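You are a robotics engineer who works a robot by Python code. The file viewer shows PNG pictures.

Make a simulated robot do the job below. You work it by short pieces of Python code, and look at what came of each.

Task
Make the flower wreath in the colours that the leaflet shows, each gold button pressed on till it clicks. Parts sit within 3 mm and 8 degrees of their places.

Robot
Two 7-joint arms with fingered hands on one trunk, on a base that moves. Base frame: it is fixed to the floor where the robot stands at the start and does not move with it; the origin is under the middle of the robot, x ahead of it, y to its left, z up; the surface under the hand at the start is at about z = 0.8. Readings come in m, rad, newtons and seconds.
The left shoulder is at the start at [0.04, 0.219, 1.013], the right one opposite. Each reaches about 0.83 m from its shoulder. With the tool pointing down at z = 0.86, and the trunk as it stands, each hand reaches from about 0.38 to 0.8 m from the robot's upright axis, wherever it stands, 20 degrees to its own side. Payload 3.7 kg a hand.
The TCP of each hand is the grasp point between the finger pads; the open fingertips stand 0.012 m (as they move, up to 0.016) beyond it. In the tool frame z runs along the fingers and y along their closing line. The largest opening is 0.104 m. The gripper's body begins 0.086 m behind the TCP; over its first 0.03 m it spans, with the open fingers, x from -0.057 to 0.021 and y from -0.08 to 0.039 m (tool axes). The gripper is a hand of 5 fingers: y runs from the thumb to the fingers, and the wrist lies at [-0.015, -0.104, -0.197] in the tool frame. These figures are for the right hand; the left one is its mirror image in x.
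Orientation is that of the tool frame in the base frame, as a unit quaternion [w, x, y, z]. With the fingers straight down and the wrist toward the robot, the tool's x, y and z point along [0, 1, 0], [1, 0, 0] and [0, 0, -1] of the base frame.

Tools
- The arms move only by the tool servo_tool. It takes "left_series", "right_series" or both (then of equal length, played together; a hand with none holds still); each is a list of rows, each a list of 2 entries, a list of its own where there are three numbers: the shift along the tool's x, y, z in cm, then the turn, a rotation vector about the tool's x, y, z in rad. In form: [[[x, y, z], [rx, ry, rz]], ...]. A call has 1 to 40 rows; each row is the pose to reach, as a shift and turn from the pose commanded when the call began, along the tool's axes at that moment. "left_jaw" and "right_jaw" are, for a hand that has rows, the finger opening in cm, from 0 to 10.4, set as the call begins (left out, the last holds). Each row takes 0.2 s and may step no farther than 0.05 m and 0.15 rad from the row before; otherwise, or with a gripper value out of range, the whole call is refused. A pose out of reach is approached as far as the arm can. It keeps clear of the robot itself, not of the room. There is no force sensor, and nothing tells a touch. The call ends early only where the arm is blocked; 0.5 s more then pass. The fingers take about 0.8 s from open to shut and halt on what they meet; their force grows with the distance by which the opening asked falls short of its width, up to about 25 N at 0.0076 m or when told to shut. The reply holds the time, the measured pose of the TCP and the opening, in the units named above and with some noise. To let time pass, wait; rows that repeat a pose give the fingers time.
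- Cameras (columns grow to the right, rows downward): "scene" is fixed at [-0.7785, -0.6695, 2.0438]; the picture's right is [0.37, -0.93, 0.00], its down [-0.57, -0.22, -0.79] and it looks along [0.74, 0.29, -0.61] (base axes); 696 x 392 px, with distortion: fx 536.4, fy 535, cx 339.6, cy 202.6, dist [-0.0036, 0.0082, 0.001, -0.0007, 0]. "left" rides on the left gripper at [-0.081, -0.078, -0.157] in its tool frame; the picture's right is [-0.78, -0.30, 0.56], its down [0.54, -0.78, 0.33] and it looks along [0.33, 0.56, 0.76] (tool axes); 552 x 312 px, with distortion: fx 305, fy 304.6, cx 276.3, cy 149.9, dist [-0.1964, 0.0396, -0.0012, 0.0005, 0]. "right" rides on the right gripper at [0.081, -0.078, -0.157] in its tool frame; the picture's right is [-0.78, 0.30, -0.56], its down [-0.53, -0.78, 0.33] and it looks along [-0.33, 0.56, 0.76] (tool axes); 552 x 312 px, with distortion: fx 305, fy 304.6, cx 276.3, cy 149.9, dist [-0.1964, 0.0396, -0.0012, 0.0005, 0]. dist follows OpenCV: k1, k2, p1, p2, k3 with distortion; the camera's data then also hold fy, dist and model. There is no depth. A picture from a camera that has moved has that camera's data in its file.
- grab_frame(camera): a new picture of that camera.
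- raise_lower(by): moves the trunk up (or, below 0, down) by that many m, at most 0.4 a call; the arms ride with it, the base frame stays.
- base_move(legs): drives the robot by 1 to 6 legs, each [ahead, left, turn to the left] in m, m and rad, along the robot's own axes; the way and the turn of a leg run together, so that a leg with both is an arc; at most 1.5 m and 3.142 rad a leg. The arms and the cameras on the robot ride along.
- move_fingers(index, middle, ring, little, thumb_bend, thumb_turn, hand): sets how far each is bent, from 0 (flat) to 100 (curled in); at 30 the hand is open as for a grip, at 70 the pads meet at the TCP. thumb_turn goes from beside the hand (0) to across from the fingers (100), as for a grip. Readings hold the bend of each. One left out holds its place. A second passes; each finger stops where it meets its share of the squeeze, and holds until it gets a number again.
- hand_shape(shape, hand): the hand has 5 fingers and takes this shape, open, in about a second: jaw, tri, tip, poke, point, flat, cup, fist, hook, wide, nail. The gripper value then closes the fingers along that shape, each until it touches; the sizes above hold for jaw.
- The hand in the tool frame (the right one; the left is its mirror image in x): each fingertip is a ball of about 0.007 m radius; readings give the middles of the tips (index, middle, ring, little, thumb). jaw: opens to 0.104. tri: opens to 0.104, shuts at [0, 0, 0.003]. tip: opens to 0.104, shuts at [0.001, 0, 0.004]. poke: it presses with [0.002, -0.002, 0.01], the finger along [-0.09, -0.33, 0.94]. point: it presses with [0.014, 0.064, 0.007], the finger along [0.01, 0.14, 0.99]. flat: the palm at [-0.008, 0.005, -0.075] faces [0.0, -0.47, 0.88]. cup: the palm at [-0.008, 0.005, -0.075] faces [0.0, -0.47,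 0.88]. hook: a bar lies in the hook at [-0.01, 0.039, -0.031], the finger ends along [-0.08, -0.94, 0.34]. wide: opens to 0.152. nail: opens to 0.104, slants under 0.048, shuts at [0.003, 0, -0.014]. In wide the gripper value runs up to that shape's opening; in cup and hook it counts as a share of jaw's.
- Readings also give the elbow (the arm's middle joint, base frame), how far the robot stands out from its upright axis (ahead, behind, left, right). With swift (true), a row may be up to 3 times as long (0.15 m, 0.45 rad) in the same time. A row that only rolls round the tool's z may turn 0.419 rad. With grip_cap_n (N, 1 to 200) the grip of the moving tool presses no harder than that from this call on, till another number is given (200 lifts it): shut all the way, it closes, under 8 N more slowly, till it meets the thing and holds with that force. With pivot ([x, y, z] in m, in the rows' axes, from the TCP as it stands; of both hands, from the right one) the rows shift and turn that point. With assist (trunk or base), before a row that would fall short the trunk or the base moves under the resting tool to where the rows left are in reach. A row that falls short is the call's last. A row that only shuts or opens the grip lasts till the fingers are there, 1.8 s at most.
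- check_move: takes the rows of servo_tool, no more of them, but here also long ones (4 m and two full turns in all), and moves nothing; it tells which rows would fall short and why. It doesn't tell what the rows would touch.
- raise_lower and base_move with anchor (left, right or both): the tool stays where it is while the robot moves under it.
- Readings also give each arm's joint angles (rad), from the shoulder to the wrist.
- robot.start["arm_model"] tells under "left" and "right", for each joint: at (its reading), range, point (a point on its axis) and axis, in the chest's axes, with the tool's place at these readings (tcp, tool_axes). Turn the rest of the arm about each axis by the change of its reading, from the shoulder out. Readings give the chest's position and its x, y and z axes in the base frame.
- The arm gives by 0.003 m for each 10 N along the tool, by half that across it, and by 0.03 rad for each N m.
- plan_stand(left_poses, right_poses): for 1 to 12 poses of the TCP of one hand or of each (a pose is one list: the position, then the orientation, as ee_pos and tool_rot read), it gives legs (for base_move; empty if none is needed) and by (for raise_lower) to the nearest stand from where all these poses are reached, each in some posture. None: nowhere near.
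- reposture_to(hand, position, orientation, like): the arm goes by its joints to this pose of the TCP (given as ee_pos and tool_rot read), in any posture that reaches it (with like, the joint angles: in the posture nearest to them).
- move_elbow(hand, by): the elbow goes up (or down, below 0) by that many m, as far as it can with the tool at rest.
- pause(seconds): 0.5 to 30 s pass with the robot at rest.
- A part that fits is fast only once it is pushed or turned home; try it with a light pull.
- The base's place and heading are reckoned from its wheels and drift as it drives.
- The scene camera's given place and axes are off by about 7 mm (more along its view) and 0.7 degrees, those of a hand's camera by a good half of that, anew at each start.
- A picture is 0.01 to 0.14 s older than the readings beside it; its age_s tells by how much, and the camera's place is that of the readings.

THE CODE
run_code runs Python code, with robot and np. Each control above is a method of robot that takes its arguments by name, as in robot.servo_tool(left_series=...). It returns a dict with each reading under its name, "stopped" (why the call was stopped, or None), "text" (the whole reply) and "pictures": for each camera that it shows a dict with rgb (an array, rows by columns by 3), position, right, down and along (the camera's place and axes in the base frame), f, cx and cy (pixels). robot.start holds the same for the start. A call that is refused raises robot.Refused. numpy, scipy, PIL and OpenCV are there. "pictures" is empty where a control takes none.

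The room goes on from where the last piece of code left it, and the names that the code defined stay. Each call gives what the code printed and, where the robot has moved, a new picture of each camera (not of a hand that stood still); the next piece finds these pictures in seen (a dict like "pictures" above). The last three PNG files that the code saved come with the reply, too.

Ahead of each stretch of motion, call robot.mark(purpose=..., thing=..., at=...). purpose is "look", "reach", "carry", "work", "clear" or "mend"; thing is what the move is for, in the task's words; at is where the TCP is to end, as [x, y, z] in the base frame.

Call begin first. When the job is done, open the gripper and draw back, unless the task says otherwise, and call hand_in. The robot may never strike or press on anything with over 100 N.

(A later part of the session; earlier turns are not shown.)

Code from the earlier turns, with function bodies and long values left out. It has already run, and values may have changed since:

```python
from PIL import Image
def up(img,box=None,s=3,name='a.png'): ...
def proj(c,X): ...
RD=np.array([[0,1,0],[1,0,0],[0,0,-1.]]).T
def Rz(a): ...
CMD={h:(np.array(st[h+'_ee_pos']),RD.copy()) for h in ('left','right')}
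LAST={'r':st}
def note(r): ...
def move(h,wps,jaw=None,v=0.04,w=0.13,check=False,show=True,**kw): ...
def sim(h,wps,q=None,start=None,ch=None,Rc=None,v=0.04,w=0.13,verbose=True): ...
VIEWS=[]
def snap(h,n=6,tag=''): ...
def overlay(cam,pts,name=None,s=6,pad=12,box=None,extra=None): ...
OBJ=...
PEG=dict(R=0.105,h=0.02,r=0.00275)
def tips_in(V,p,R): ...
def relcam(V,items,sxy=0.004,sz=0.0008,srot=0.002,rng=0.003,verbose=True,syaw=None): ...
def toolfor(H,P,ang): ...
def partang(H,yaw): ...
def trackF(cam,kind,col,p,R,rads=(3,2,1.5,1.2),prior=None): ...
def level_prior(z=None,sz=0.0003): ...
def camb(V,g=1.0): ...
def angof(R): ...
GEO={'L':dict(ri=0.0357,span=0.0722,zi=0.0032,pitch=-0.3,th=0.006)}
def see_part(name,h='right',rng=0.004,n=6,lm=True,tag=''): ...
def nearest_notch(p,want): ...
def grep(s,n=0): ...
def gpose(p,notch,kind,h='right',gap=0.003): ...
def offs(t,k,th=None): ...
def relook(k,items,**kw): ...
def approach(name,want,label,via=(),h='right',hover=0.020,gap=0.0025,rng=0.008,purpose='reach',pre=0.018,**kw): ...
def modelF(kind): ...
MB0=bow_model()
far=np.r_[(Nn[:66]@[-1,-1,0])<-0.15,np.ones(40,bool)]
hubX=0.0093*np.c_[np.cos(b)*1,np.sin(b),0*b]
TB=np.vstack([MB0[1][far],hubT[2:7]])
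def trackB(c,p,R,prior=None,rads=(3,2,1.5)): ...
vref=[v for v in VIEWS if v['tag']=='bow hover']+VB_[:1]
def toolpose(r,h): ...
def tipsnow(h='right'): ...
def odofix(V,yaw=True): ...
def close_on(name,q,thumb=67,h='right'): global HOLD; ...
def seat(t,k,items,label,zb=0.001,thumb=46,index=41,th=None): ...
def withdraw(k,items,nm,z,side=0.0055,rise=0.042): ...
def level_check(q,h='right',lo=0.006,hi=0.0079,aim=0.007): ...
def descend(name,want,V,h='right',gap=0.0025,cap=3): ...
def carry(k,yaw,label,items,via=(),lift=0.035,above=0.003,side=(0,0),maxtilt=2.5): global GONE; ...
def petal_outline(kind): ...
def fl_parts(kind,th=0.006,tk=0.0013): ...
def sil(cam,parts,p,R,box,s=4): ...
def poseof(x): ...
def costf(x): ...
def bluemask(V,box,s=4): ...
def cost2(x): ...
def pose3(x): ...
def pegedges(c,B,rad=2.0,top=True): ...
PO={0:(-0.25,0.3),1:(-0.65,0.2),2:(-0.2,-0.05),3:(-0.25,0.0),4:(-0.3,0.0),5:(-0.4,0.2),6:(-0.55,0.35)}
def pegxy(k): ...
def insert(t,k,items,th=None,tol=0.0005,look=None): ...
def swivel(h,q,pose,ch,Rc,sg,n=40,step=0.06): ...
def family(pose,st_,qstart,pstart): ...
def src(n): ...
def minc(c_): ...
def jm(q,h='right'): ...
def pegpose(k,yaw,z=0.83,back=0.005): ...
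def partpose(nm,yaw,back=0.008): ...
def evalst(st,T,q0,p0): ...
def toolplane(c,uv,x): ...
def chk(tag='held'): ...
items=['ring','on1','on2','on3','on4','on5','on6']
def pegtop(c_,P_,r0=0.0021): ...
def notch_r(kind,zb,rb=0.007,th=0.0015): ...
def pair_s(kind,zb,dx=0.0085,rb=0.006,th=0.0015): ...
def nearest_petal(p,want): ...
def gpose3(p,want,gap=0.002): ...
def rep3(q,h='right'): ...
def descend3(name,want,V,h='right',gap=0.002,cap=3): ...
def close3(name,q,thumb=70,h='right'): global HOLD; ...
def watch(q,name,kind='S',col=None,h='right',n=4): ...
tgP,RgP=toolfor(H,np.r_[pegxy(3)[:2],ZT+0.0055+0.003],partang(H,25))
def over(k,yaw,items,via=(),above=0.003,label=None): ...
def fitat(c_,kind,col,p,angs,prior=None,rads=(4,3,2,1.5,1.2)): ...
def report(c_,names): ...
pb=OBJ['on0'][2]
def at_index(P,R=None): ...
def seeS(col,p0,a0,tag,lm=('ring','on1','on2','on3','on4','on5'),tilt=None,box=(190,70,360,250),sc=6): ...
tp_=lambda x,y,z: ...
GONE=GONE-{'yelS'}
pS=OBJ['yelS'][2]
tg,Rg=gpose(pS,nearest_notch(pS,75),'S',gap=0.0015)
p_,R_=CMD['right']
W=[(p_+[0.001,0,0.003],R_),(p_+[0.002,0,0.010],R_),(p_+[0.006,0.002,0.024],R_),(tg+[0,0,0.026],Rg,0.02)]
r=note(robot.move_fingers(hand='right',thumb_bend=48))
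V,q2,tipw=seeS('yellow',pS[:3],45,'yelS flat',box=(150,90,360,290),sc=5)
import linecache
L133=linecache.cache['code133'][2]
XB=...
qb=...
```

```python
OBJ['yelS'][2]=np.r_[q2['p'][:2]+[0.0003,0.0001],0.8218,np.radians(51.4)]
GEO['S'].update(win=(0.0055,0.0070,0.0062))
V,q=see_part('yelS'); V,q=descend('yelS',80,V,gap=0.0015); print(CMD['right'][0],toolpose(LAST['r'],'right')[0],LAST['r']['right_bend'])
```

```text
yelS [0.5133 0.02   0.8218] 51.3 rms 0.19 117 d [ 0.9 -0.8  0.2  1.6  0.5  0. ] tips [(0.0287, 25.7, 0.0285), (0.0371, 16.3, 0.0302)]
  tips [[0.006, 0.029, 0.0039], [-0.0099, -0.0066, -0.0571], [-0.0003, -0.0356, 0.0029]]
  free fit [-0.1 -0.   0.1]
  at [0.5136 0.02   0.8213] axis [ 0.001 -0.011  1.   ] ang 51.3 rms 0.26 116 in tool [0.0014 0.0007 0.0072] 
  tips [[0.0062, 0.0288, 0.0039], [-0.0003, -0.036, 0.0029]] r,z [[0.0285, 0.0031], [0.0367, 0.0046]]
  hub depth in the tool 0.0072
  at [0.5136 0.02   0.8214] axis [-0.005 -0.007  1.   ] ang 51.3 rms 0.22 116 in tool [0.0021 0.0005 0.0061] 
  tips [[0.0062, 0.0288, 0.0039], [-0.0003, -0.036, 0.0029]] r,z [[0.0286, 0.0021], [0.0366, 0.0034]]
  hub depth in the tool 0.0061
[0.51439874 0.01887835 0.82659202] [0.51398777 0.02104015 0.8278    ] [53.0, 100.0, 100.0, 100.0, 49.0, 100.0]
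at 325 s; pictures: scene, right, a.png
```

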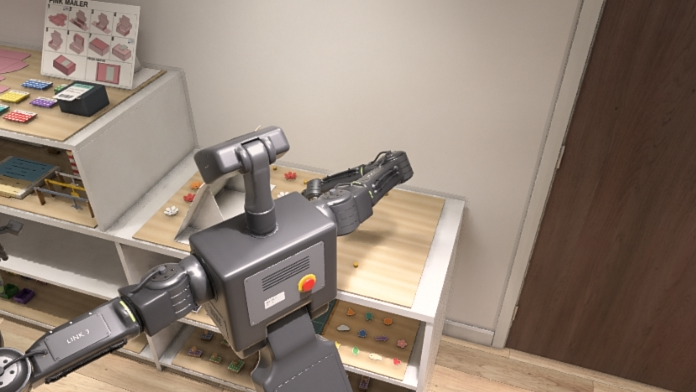

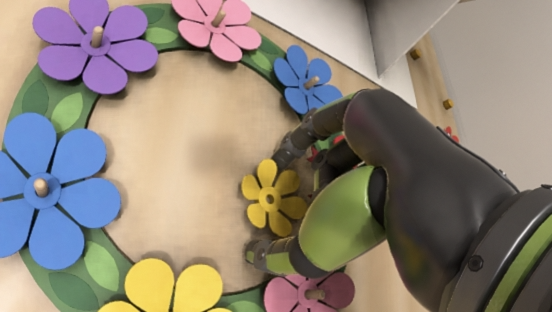

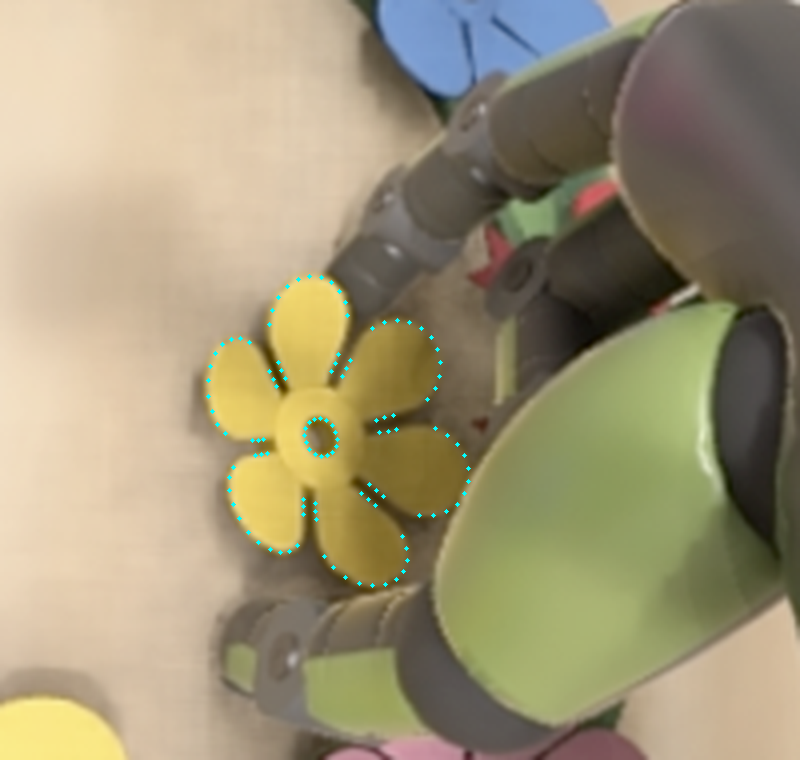

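```python
r=note(robot.move_fingers(hand='right',thumb_bend=68)); q['p']=q['p']+q['tool'][1][:,1]*0.003
V,q=watch(q,'yelS',n=8)
if q is not None and q['R'][2,2]>0.98:
    HOLD=dict(pt=q['pt'],Rt=q['Rt'],kind='S',col='yellow',h='right',name='yelS',th=0.0055); H=HOLD; GONE=GONE|{'yelS'}
    robot.mark(purpose='carry',thing='small yellow flower',at=tgP.tolist()); p_,R_=CMD['right']
    r=move('right',[(p_+[0,0,0.001],R_),(p_+[-0.001,0,0.003],R_),(p_+[-0.004,0.001,0.006],R_)],show=False)
    V,q=chk(); print(r['time_s'],r['right_fingertips'])
```

```text
at [0.5148 0.0231 0.822 ] axis [-0.037  0.013  0.999] ang 51.8 rms 0.33 105 in tool [0.0018 0.0039 0.0052] 
  tips [[0.0062, 0.0288, 0.0039], [-0.0017, -0.0231, 0.0039]] r,z [[0.0253, 0.0017], [0.0272, 0.0011]]
   t 326.4 span 0.0525 [53.0, 100.0, 100.0, 100.0, 60.0, 100.0] [0.0056, 0.0289, 0.0036] [-0.0027, -0.0229, 0.004]
no landmarks
  at [0.5107 0.0282 0.8276] axis [-0.059 -0.014  0.998] ang 51.1 rms 0.27 101 in tool [0.002  0.0075 0.0055] 
  tips [[0.0058, 0.031, 0.0039], [-0.0016, -0.019, 0.0039]] r,z [[0.0238, 0.0011], [0.0266, 0.0023]]
  tilt change 2.1 [0.3 3.6 0.3] [51.0, 100.0, 100.0, 100.0, 64.0, 100.0]
327.3 [[0.0055, 0.0311, 0.004], [-0.0105, -0.0067, -0.0576], [-0.0248, -0.0101, -0.062], [-0.0363, -0.0087, -0.0673], [-0.0011, -0.019, 0.0041]]
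at 327 s; pictures: scene, right, a.png
```

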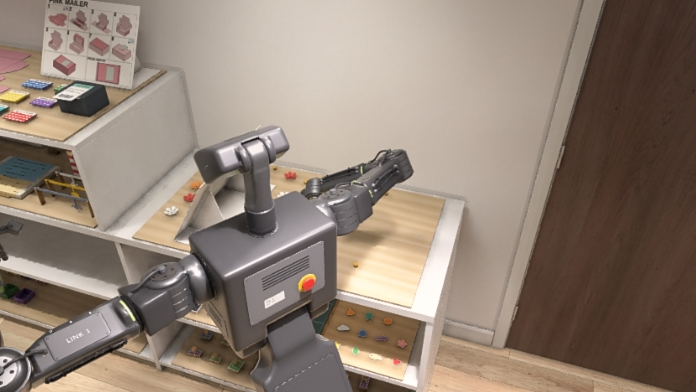

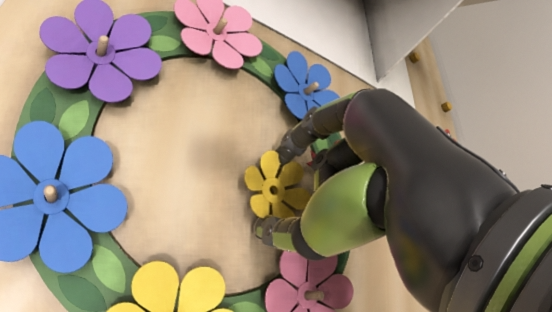

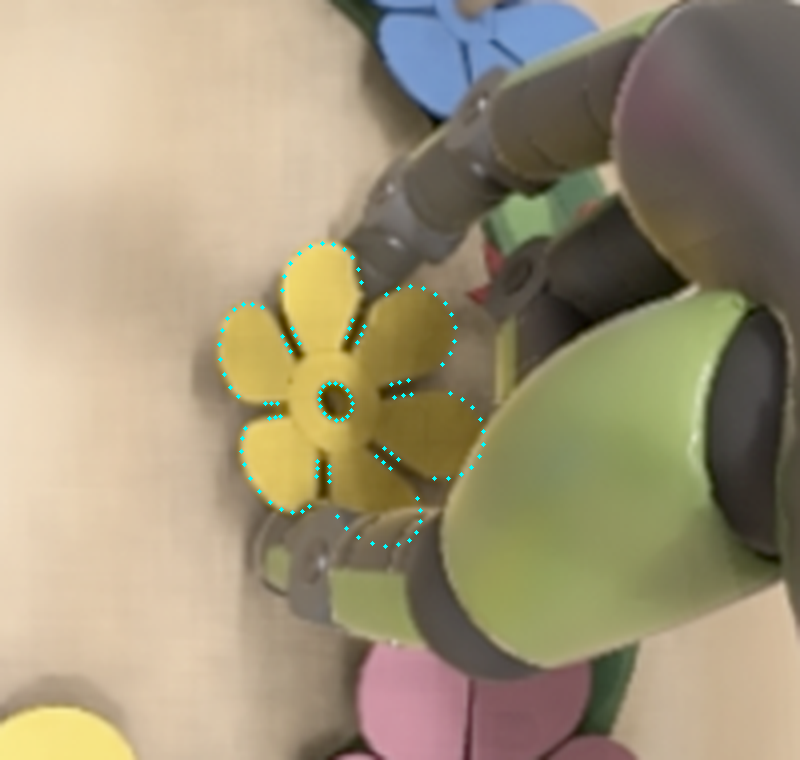

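```python
H.update(pt=q['pt'],Rt=q['Rt']); p_,R_=CMD['right']
r=move('right',[(np.array([0.468,0.04,p_[2]+0.008]),Rz(-28)@R_,0.02)],show=False)
V,q=chk(); print(r['time_s'],r['right_fingertips'])
```

```text
no landmarks
  at [0.4726 0.0481 0.8354] axis [-0.085 -0.031  0.996] ang 23.1 rms 0.32 103 in tool [0.0019 0.0084 0.0053] 
  tips [[0.0061, 0.0309, 0.0039], [-0.0011, -0.0193, 0.0039]] r,z [[0.023, -0.0002], [0.0277, 0.0036]]
  tilt change 3.0 [-0.2  0.9 -0.2] [51.0, 100.0, 100.0, 100.0, 64.0, 100.0]
328.5 [[0.0055, 0.0311, 0.004], [-0.0105, -0.0067, -0.0576], [-0.0248, -0.0101, -0.062], [-0.0363, -0.0087, -0.0673], [-0.0011, -0.019, 0.0041]]
at 329 s; pictures: scene, right, a.png
```

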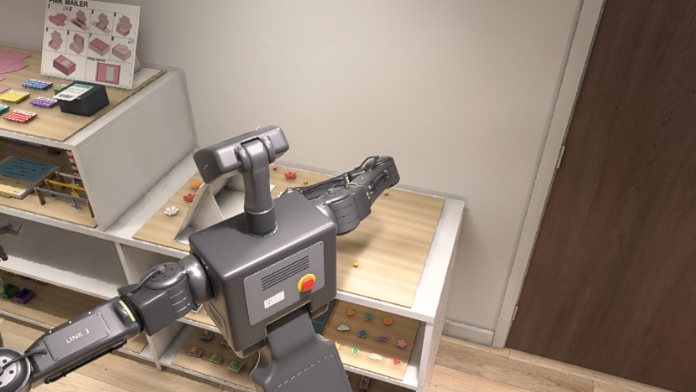

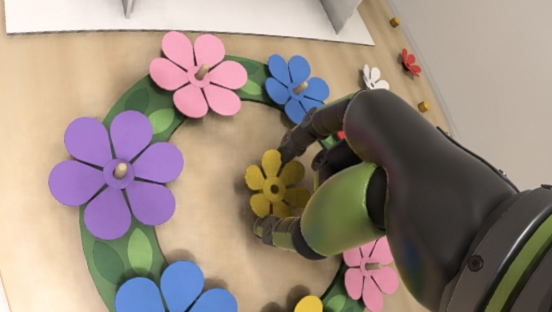

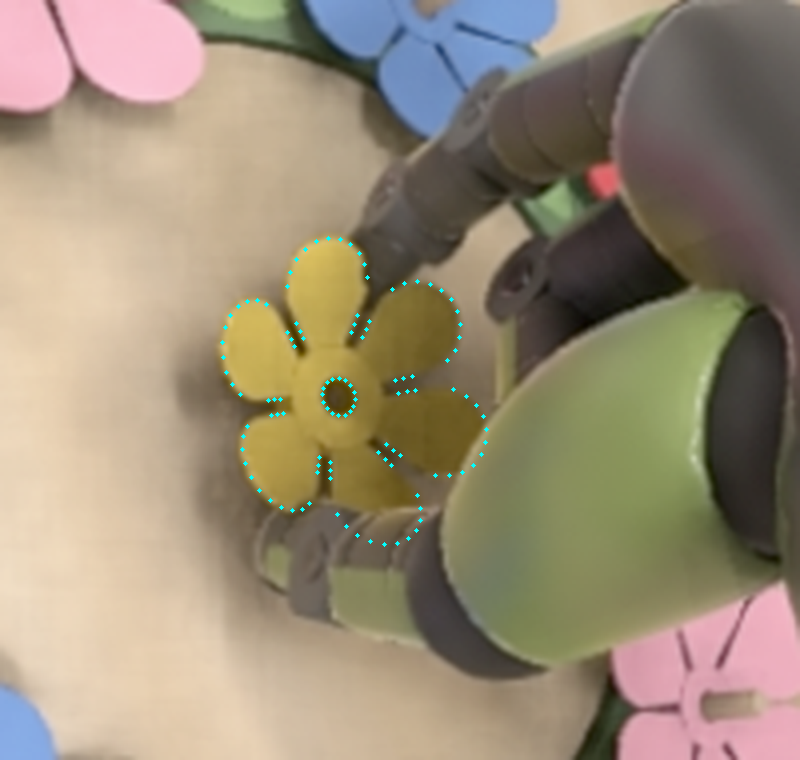

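```python
H.update(pt=q['pt'],Rt=q['Rt']); p_,R_=CMD['right']
robot.mark(purpose='mend',thing='small yellow flower',at=(p_+[0,0,-0.009]).tolist())
r=move('right',[(p_+[0,0,-0.006],R_),(p_+[0,0,-0.009],R_)],grip_cap_n=1,show=False)
V,q=chk(); print(r['time_s'],r['right_fingertips'])
```

```text
no landmarks
  at [0.4721 0.0477 0.8271] axis [-0.09  -0.032  0.995] ang 23.2 rms 0.27 101 in tool [0.0021 0.0084 0.0049] 
  tips [[0.0061, 0.0309, 0.0049], [-0.0011, -0.0193, 0.0039]] r,z [[0.0229, -0.0017], [0.0277, 0.0033]]
  tilt change 0.3 [ 0.2 -0.  -0.4] [51.0, 100.0, 100.0, 100.0, 65.0, 100.0]
329.2 [[0.0057, 0.0309, 0.0046], [-0.0105, -0.0067, -0.0576], [-0.0248, -0.0101, -0.062], [-0.0363, -0.0087, -0.0673], [-0.0011, -0.019, 0.0041]]
at 329 s; pictures: scene, right, a.png
```

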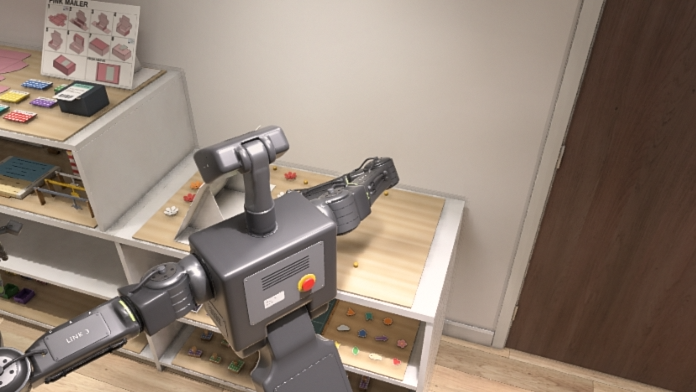

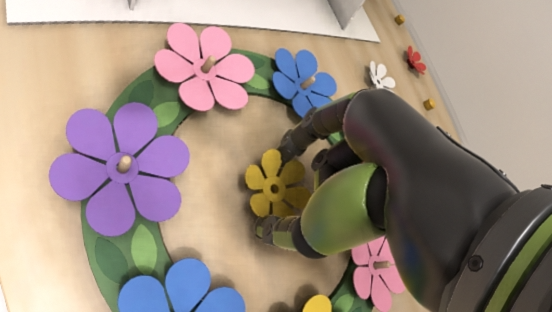

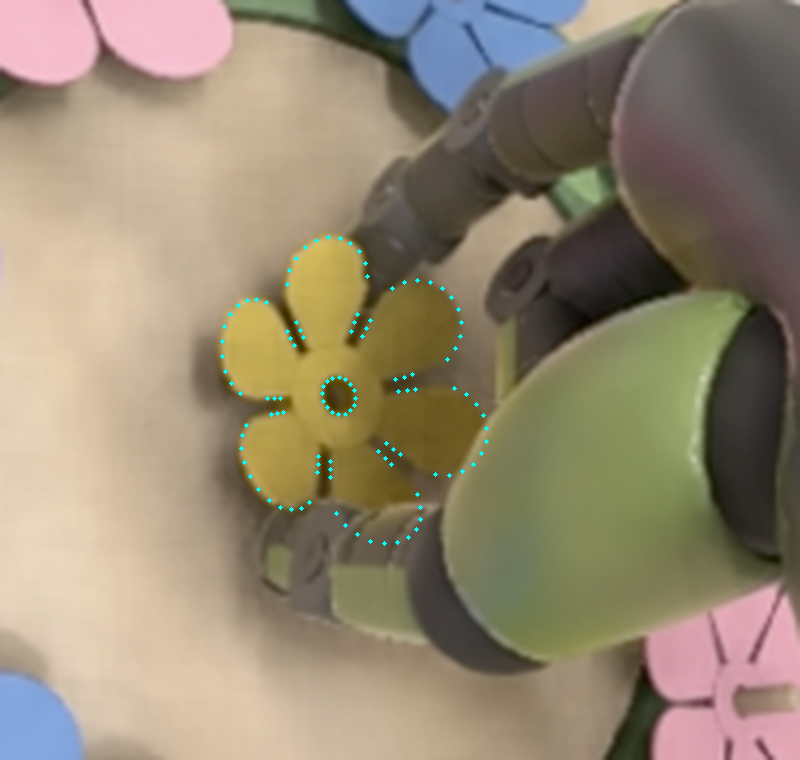

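```python
H.update(pt=q['pt'],Rt=q['Rt'])
tg,Rg=toolfor(H,[0.462,0.05,0.831],partang(H,25)); print(angof(Rg@RD.T),Rg[:,2])
r=move('right',[(tg,Rg)],w=0.07,show=False)
V,q=chk(); print(r['time_s'],r['right_fingertips'])
```

```text
24.7725410637056 [-0.0968797   0.00286644 -0.99529197]
no landmarks
  at [0.4609 0.0513 0.8312] axis [-0.003 -0.004  1.   ] ang 1.8 rms 0.28 100 in tool [0.0026 0.008  0.0047] 
  tips [[0.0061, 0.0314, 0.0047], [-0.0014, -0.0196, 0.0048]] r,z [[0.0236, -0.0019], [0.0277, 0.0023]]
  tilt change 0.2 [ 0.5 -0.4 -0.2] [51.0, 100.0, 100.0, 100.0, 65.0, 100.0]
330.8 [[0.0057, 0.0309, 0.0046], [-0.0105, -0.0067, -0.0576], [-0.0248, -0.0101, -0.062], [-0.0363, -0.0087, -0.0673], [-0.0014, -0.019, 0.0053]]
at 331 s; pictures: scene, right, a.png
```

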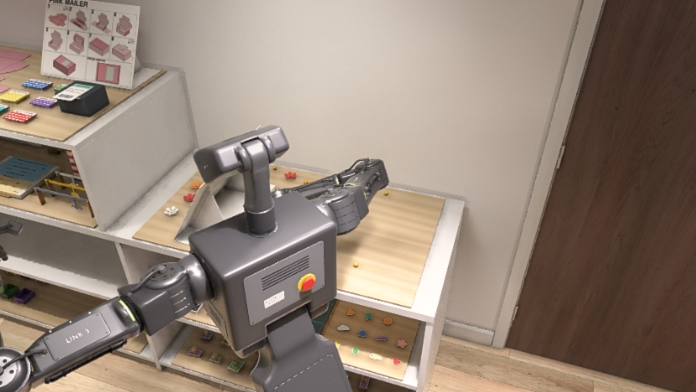

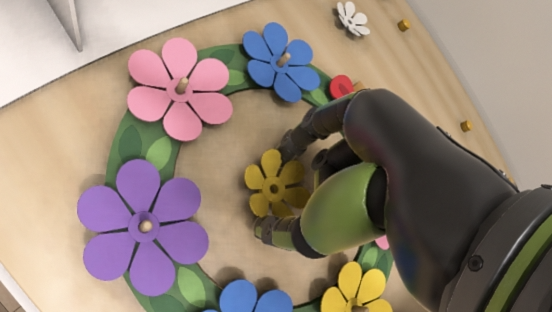

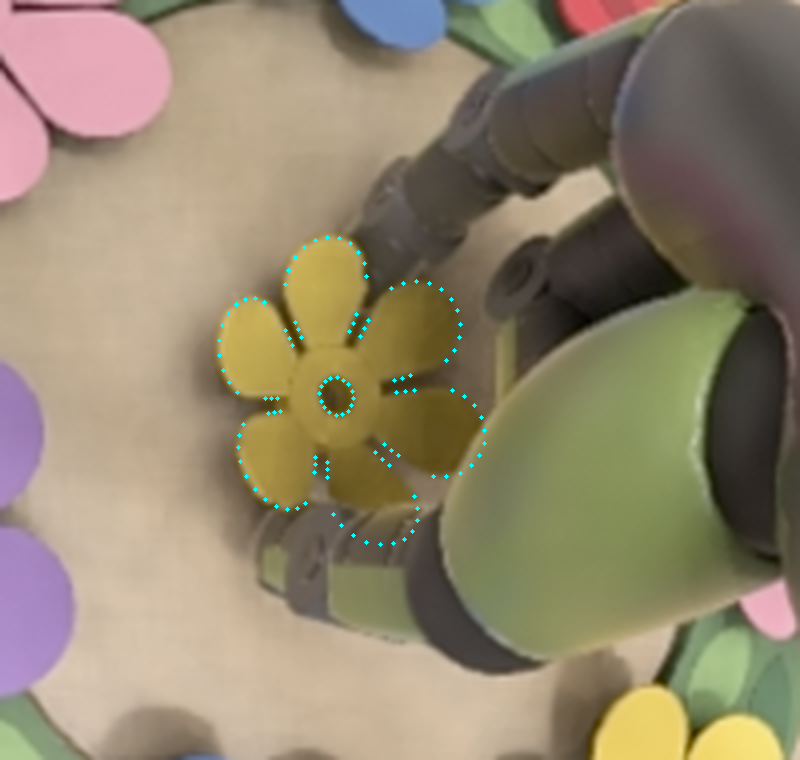

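```python
H.update(pt=q['pt'],Rt=q['Rt']); p_,R_=CMD['right']
V,t=over(3,25,items,via=[(p_+[-0.008,0.003,0.018],R_,0.018)],label='small yellow flower')
```

```text
right err 0.0 {'leaf': 0.112, 'wall': 0.357, 'box': 0.499, 'body': 0.154, 'table': 0.121, 'cam': 0.059} q [ 1.08  0.78 -1.62  1.98  0.54 -1.49  1.93] elbow [ 0.477 -0.211  1.108]
t 332.7 stopped None base [-0.0184, -0.2053, 1.011] chest [-0.0184, -0.2041, 1.2173]
  right [0.37411387 0.07695565 0.853     ] err mm [-1.7  0.9  0.8] rot err [0.    0.    0.004] w 0.0358 elbow [0.4802, -0.2179, 1.1139] q [1.129, 0.796, -1.602, 2.032, 0.59, -1.538, 1.918]
  landmarks [('ring', 45), ('on1', 102), ('on2', 109), ('on3', 45), ('on4', 78), ('on5', 38)] rms 0.25 d [ 0.3 -0.6  0.3  0.1 -1.2  2.6]
  hub-peg [-0.38  0.18 30.17] bottom [-0.36  0.18 24.17] rigid [-0.45  0.01 30.11] axis [-0.003 -0.001  1.   ] rms 0.29 102 tips [(0.023, 32.1, -0.0022), (0.0273, 30.3, 0.0014)]
   in-hand shift mm [ 0.12  0.13 -0.06] tilt change 0.1 ang 2.4
  offs [-0.37  0.18 24.67]
at 333 s; pictures: scene, right, a.png
```

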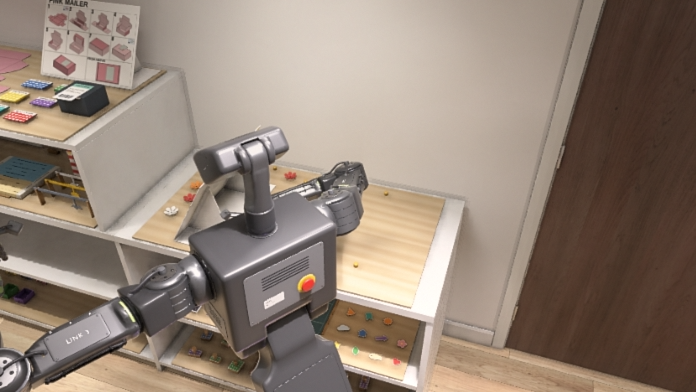

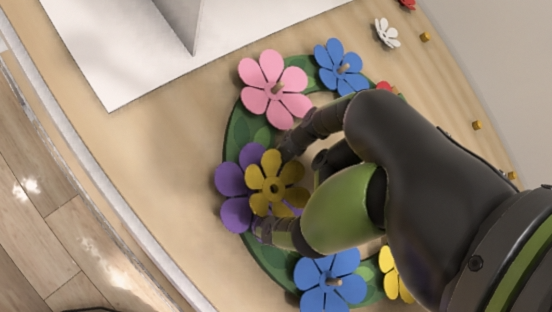

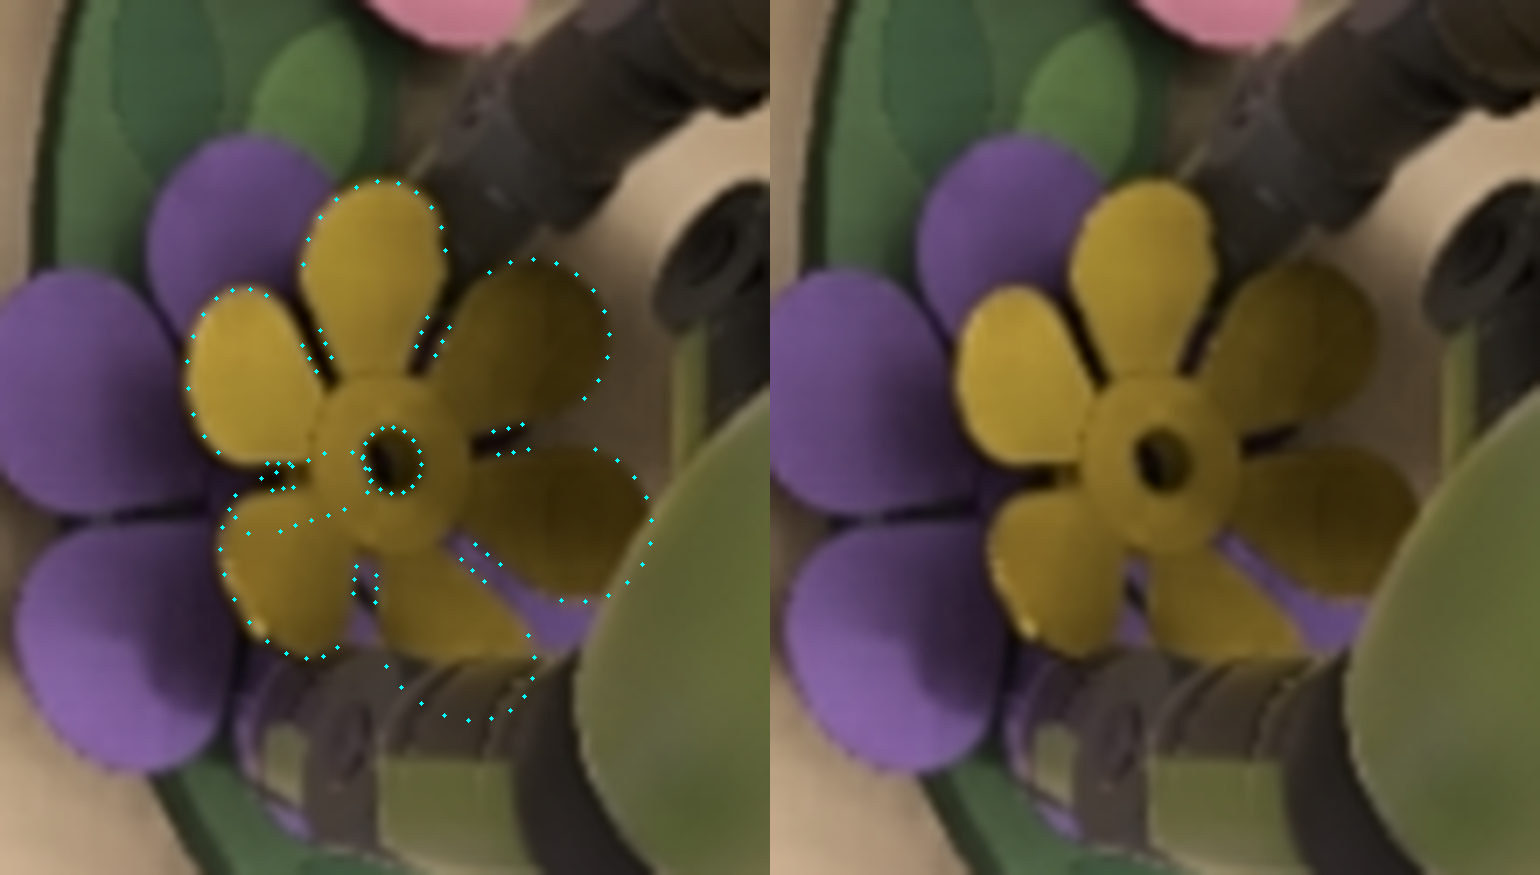

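```python
PO3=PO[3]; PO[3]=(PO3[0]-0.2,PO3[1])   # the half-hidden flower reads slightly too near
V,t=insert(t,3,items); PO[3]=PO3
```

```text
landmarks [('ring', 46), ('on1', 104), ('on2', 110), ('on3', 37), ('on4', 78), ('on5', 28)] rms 0.23 d [-0.1 -1.2  0.5 -0.3 -0.9  2.2]
  hub-peg [ 0.36 -0.32 26.17] bottom [ 0.36 -0.35 20.17] rigid [ 0.35 -0.28 26.18] axis [-0.     0.004  1.   ] rms 0.29 99 tips [(0.0237, 33.1, -0.0023), (0.0266, 29.6, 0.0011)]
   in-hand shift mm [-0.04 -0.01  0.02] tilt change 0.29 ang 2.3
  landmarks [('ring', 45), ('on1', 55), ('on2', 108), ('on3', 37), ('on4', 80), ('on5', 26)] rms 0.25 d [ 0.5 -0.9  0.1 -0.3 -0.8  2.8]
  hub-peg [ 0.69  0.18 23.57] bottom [ 0.71  0.19 17.57] rigid [ 0.8   0.12 23.37] axis [-0.005 -0.001  1.   ] rms 0.28 101 tips [(0.0231, 32.7, -0.0022), (0.0272, 29.8, 0.0015)]
   in-hand shift mm [ 0.11 -0.09 -0.2 ] tilt change 0.33 ang 2.4
ENTERED
at 334 s; pictures: scene, right, a.png
```

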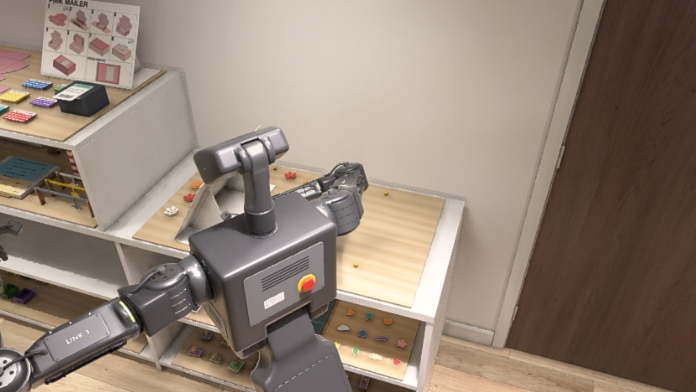

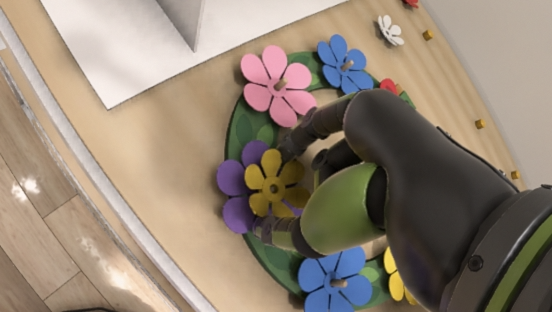

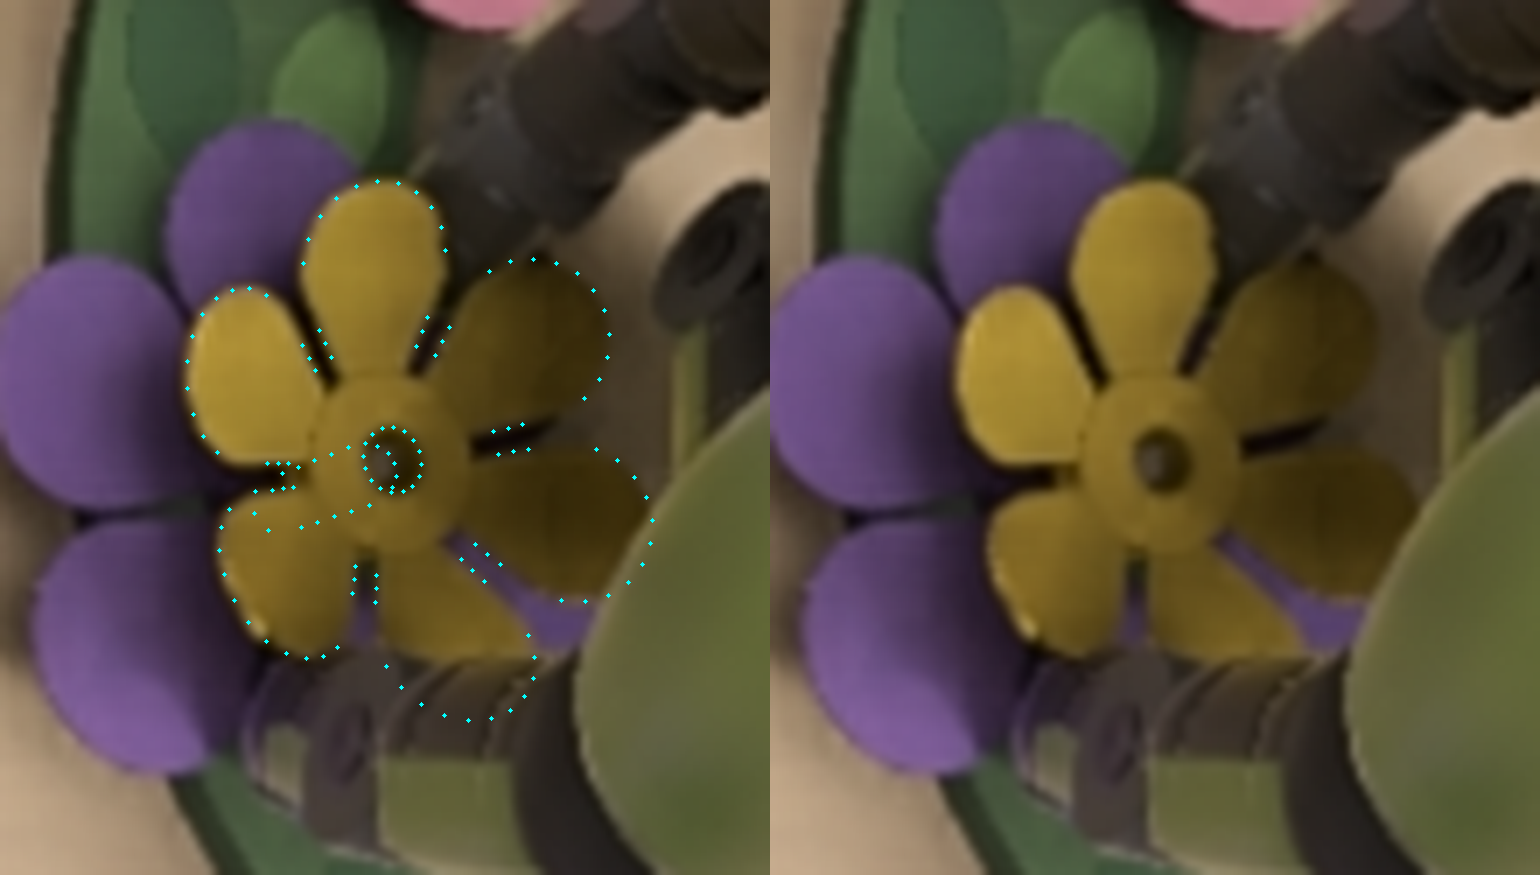

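```python
def seatS(t,k,items,label,thumb=48,index=None,cap=3):
    H=HOLD; h=H['h']; th=H['th']; pt,Rt=t['tool']; o=offs(t,k,th); p,R=CMD[h]
    tp=tipsnow(h)[[0,4]]@Rt.T+pt; low=min(tp[0,2]-0.0078,tp[1,2]-0.0078)-(0.824+0.0038)   # room under the fingertips
    dz=min(low,o[2]-0.0075); print('  room',round(low*1000,1),'down',round(dz*1000,1))
    r=move(h,[(p+np.r_[-0.3*o[:2],-max(dz,0.0012)],R,0.004)],grip_cap_n=cap,show=False); V,t=relook(k,items,name='b.png')
    if t is None or offs(t,k,th)[2]>PEG['h']-0.003: print('NOT DOWN'); return V,None
    p_,R_=CMD[h]; robot.mark(purpose='clear',thing=label,at=(p_+R_[:,1]*0.005+[0,0,0.04]).tolist())
    r=note(robot.move_fingers(hand=h,thumb_bend=thumb,thumb_turn=100,**({'index':index} if index else {}))); print('  open',r['time_s'],r[h+'_bend'],r[h+'_fingertips'][0],r[h+'_fingertips'][4])
    V=snap(h,8,'let go'); relcam(V,items,verbose=False); c_=camb(V); bst=None
    for dz in (0,-0.004,-0.008):
        q=trackF(c_,'S',H['col'],t['p']+[0,0,dz],t['R'],rads=(5,3,2,1.5,1.2))
        if q is not None and (bst is None or q['ok'].sum()/(0.2+q['rms'])>bst['ok'].sum()/(0.2+bst['rms'])): bst=q
    q=bst; overlay(camb(V,0.7),modelF('S')[0]@q['R'].T+q['p'],'b.png',5,box=(200,100,360,270))
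    print('  rel peg',((q['p']-pegxy(k))*1000).round(2),'axis',q['R'][:,2].round(3),'ang',round(angof(q['R']),1),'rms',round(q['rms'],2),q['ok'].sum(),'tips',tips_in(V,q['p'],q['R']))
    return V,q
V,q=seatS(t,3,items,'small yellow flower')
```

```text
room 3.7 down 3.7
  landmarks [('ring', 45), ('on1', 57), ('on2', 107), ('on3', 36), ('on4', 82), ('on5', 17)] rms 0.26 d [ 0.1 -0.5 -0.3  0.4 -0.6  3.2]
  hub-peg [ 1.14  0.14 19.1 ] bottom [ 1.16  0.24 13.1 ] rigid [ 0.8   0.43 19.42] axis [-0.003 -0.018  1.   ] rms 0.32 101 tips [(0.023, 31.7, -0.0015), (0.0273, 29.3, 0.0022)]
   in-hand shift mm [-0.43  0.21  0.29] tilt change 1.25 ang 3.4
  open 335.8 [51.0, 100.0, 100.0, 100.0, 61.0, 100.0] [0.0068, 0.0306, 0.0049] [0.0011, -0.0266, 0.0041]
  rel peg [-0.54  0.37 16.28] axis [-0.121 -0.076  0.99 ] ang 3.1 rms 0.24 107 tips [(0.0241, 31.9, -0.002), (0.0319, 24.7, 0.0118)]
at 336 s; pictures: scene, right, b.png
```

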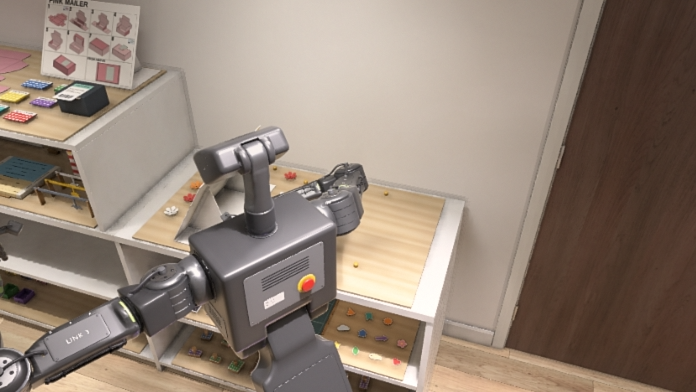

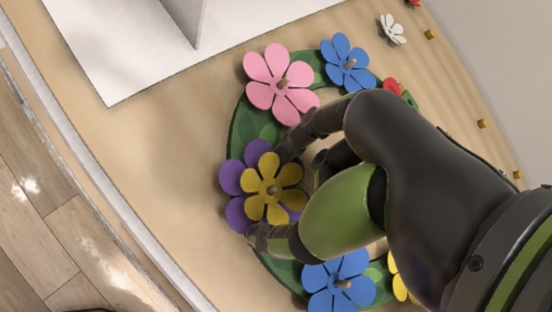

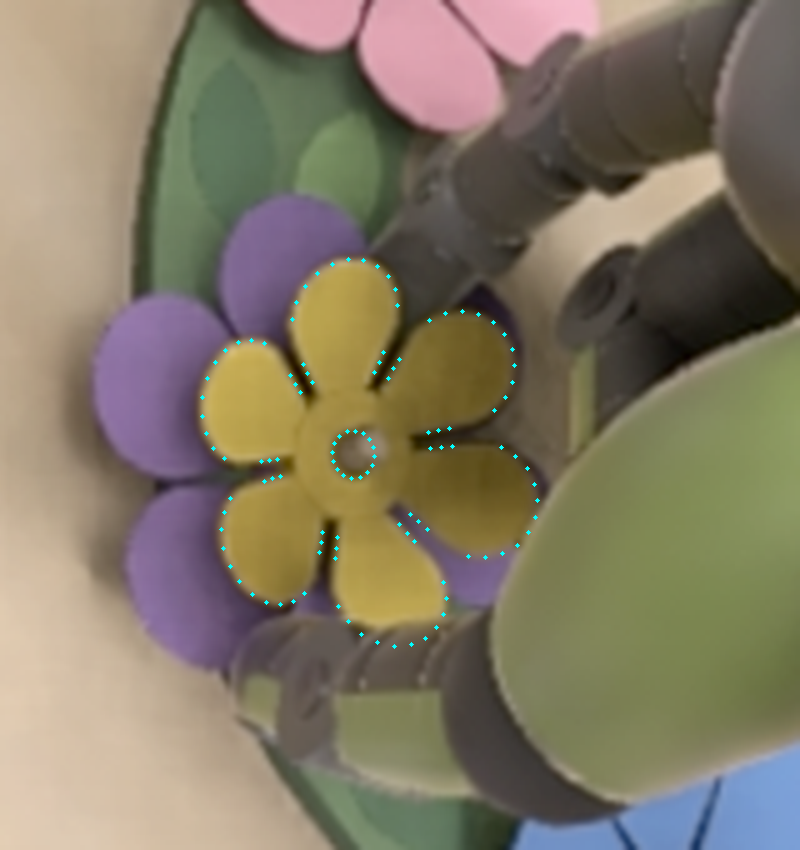

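```python
def withdrawS(k,items,nm,q,side=0.0075,rise=0.04):
    H=HOLD; h=H['h']; p_,R_=CMD[h]; pt,Rt=camb(VIEWS[-1])['tool']; u=(pt+Rt@tipsnow(h)[0]-q['p'])*[1,1,0]; u/=np.linalg.norm(u)
    r=move(h,[(p_+u*0.001+[0,0,0.0003],R_),(p_+u*0.004+[0,0,0.001],R_),(p_+u*side+[0,0,0.002],R_),(p_+u*side+[0,0,0.014],R_,0.014),(p_+u*side+[0,0,rise],R_,0.03)],grip_cap_n=200,show=False)
    V=snap(h,8,'placed S%d'%k); relcam(V,items,verbose=False); c_=camb(V); z=0.824+0.0055
    q=fitat(c_,'S',H['col'],np.r_[pegxy(k)[:2],z],(-6,2,10)); print('  ',nm,((q['p']-pegxy(k))*1000).round(2),q['R'][:,2].round(3),'ang',round(angof(q['R']),1),round(q['rms'],2),q['ok'].sum())
    q2=trackF(c_,'S',H['col'],np.r_[pegxy(k)[:2],z],q['R'],prior=level_prior(z,0.0003)); OBJ[nm]=['S',H['col'],np.r_[q2['p'][:2],z,np.radians(angof(q2['R']))]]
    report(c_,[n for n in items if n.startswith('on')]); up(V['rgb'],None,2,'c.png'); return V,q
V,q=withdrawS(3,items,'sm3',q)
```

```text
sm3 [ 0.34  0.42 12.49] [-0.012  0.002  1.   ] ang 4.2 0.29 115
  on1 [ 0.1 -0.3  6.3] ang 0.3 was 0.5 rms 0.29 88
  on2 [0.2 0.2 6.4] ang -2.6 was -2.6 rms 0.2 109
  on3 [0.2 0.4 6.3] ang 2.5 was 1.8 rms 0.33 58
  on4 [0.  0.2 6.3] ang 1.2 was 1.2 rms 0.22 57
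  on5 [ 0.1 -0.2  6.3] ang 1.8 was 2.0 rms 0.37 78
at 337 s; pictures: scene, right, c.png
```

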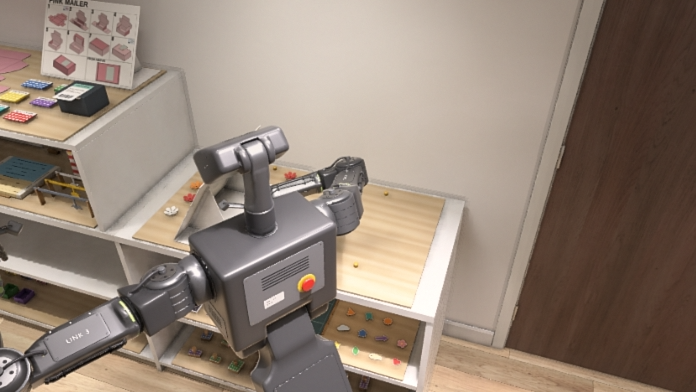

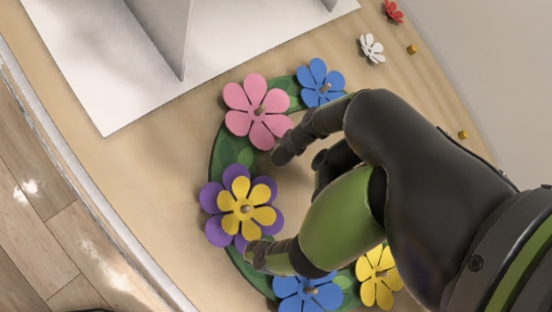

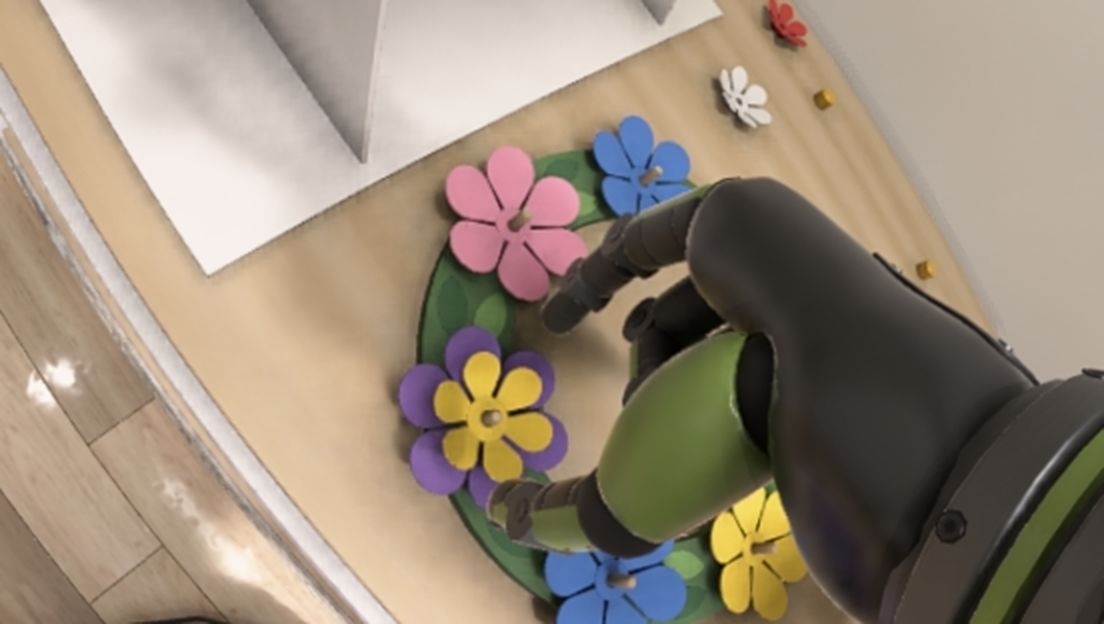

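```python
import os
print([(f,os.path.getsize(f)) for f in os.listdir('.') if f.endswith(('.png','.npy','.npz'))])
print([(v['id'],v['h'],v['tag']) for v in VIEWS[:14]])
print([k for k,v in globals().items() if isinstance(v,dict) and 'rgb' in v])
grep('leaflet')
```

```text
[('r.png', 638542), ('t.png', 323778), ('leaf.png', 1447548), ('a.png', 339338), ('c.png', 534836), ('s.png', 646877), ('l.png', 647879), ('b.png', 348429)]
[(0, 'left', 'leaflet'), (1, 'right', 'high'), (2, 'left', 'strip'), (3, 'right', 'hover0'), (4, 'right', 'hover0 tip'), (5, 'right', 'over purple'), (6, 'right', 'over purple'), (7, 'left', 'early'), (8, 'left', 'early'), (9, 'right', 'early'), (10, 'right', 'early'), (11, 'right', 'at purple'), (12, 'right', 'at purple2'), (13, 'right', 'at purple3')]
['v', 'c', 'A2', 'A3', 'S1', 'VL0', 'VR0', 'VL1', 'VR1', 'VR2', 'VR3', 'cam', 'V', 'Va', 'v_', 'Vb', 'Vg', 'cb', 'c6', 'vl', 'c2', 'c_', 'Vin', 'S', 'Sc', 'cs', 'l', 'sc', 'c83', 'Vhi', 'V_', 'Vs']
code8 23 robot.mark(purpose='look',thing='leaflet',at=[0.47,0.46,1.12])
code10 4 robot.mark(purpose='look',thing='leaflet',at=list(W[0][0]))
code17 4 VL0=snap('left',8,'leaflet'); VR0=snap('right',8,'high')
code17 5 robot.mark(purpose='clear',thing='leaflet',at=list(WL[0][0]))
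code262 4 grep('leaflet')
at 337 s; pictures: none, as the robot has not moved
```

View leaf.png

```text
The path leaf.png is not an absolute path, it should start with `/`. Maybe you meant /leaf.png?
```

```python
print(os.getcwd()); im=Image.open('leaf.png'); print(im.size); im.save('a.png')
```

```text
/workdir/runs/start0
(1650, 1000)
at 337 s; pictures: a.png
```

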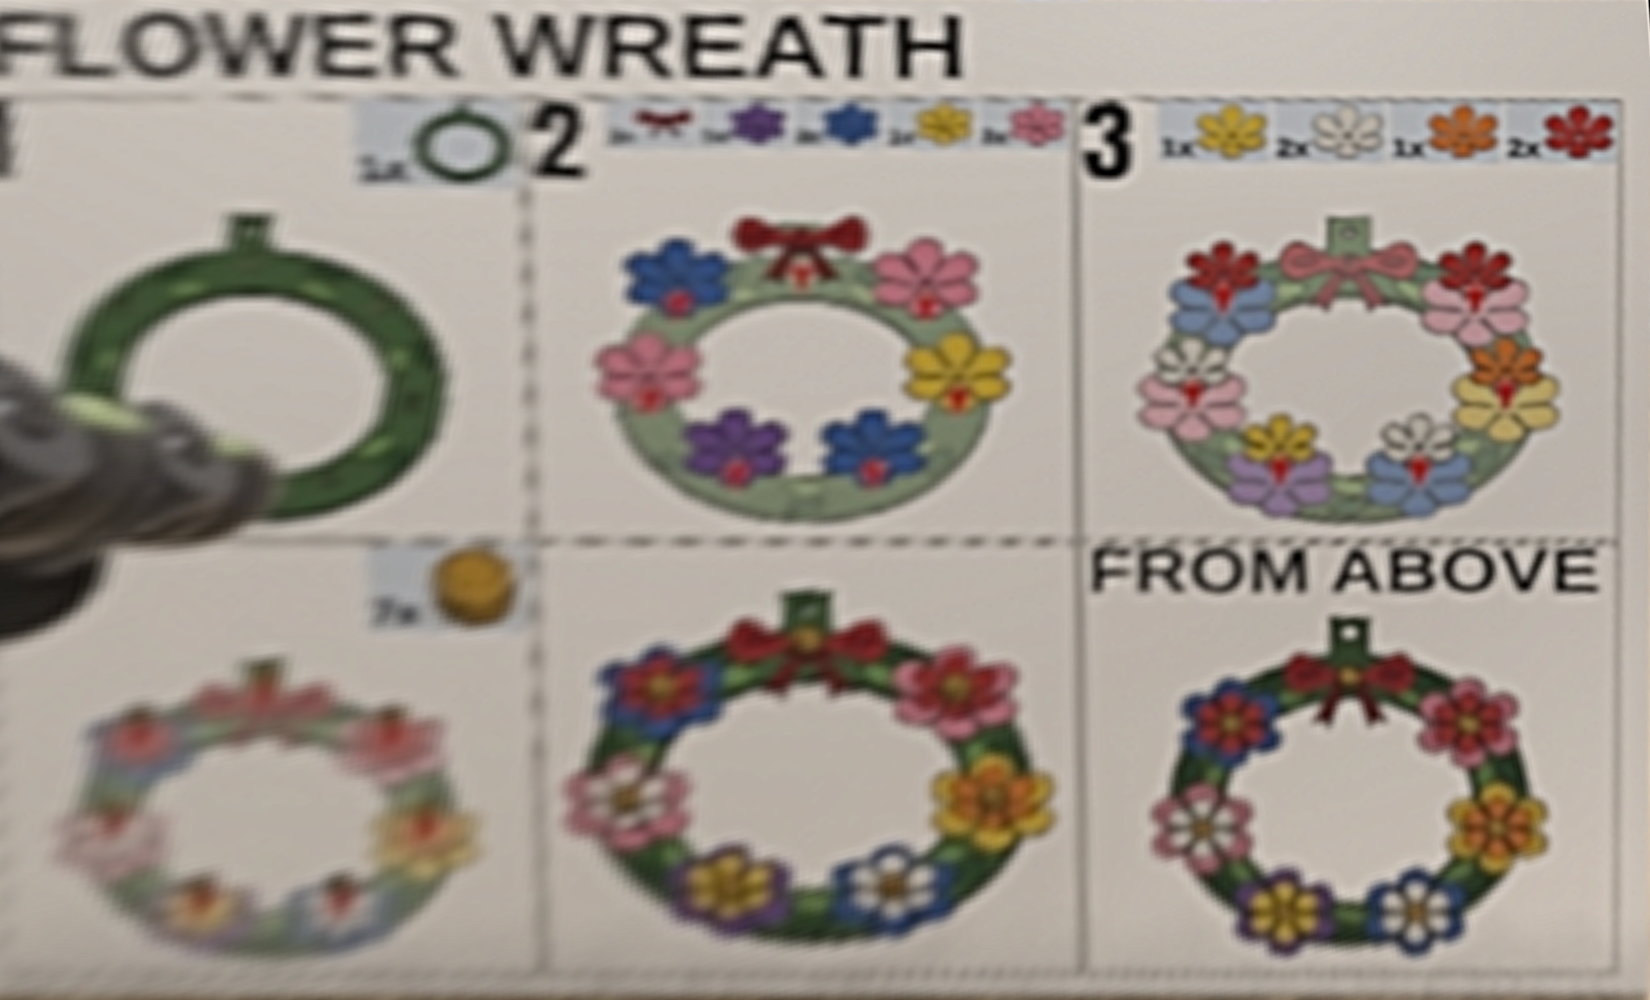

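```python
OBJ['on3'][2][3]=np.radians(2.4); items=['ring','on1','on2','on3','on4','on5','on6','sm3']
V,q=approach('whA',20,'small white flower',gap=0.0018); print(CMD['right'][0],toolpose(LAST['r'],'right')[0],LAST['r']['right_bend'])
```

```text
right err 0.0001 {'leaf': 0.05, 'wall': 0.169, 'box': 0.422, 'body': 0.138, 'table': 0.105, 'cam': 0.059} q [ 1.19  0.61 -1.52  0.77  0.82 -0.93  1.28] elbow [ 0.463 -0.153  1.12 ]
t 339.4 stopped None base [-0.0184, -0.2053, 1.011] chest [-0.02, -0.2029, 1.22]
  right [0.68424024 0.13296489 0.8399    ] err mm [-0.1  1.2 -1.5] rot err [-0.002  0.004  0.002] w 0.0533 elbow [0.4662, -0.1662, 1.1297] q [1.21, 0.644, -1.492, 0.833, 0.81, -0.984, 1.264]
   whA [0.6846 0.1352 0.8144] -10.0 rms 0.15 43 d [-0.6  2.  -0.3 -0.2  0.5  0.2] tips [(0.0307, 31.9, 0.0209), (0.0379, 26.3, 0.0228)]
unsure
[0.68438677 0.13171781 0.8414    ] [0.68424024 0.13296489 0.8399    ] [51.0, 100.0, 100.0, 100.0, 48.0, 100.0]
at 339 s; pictures: scene, right
```

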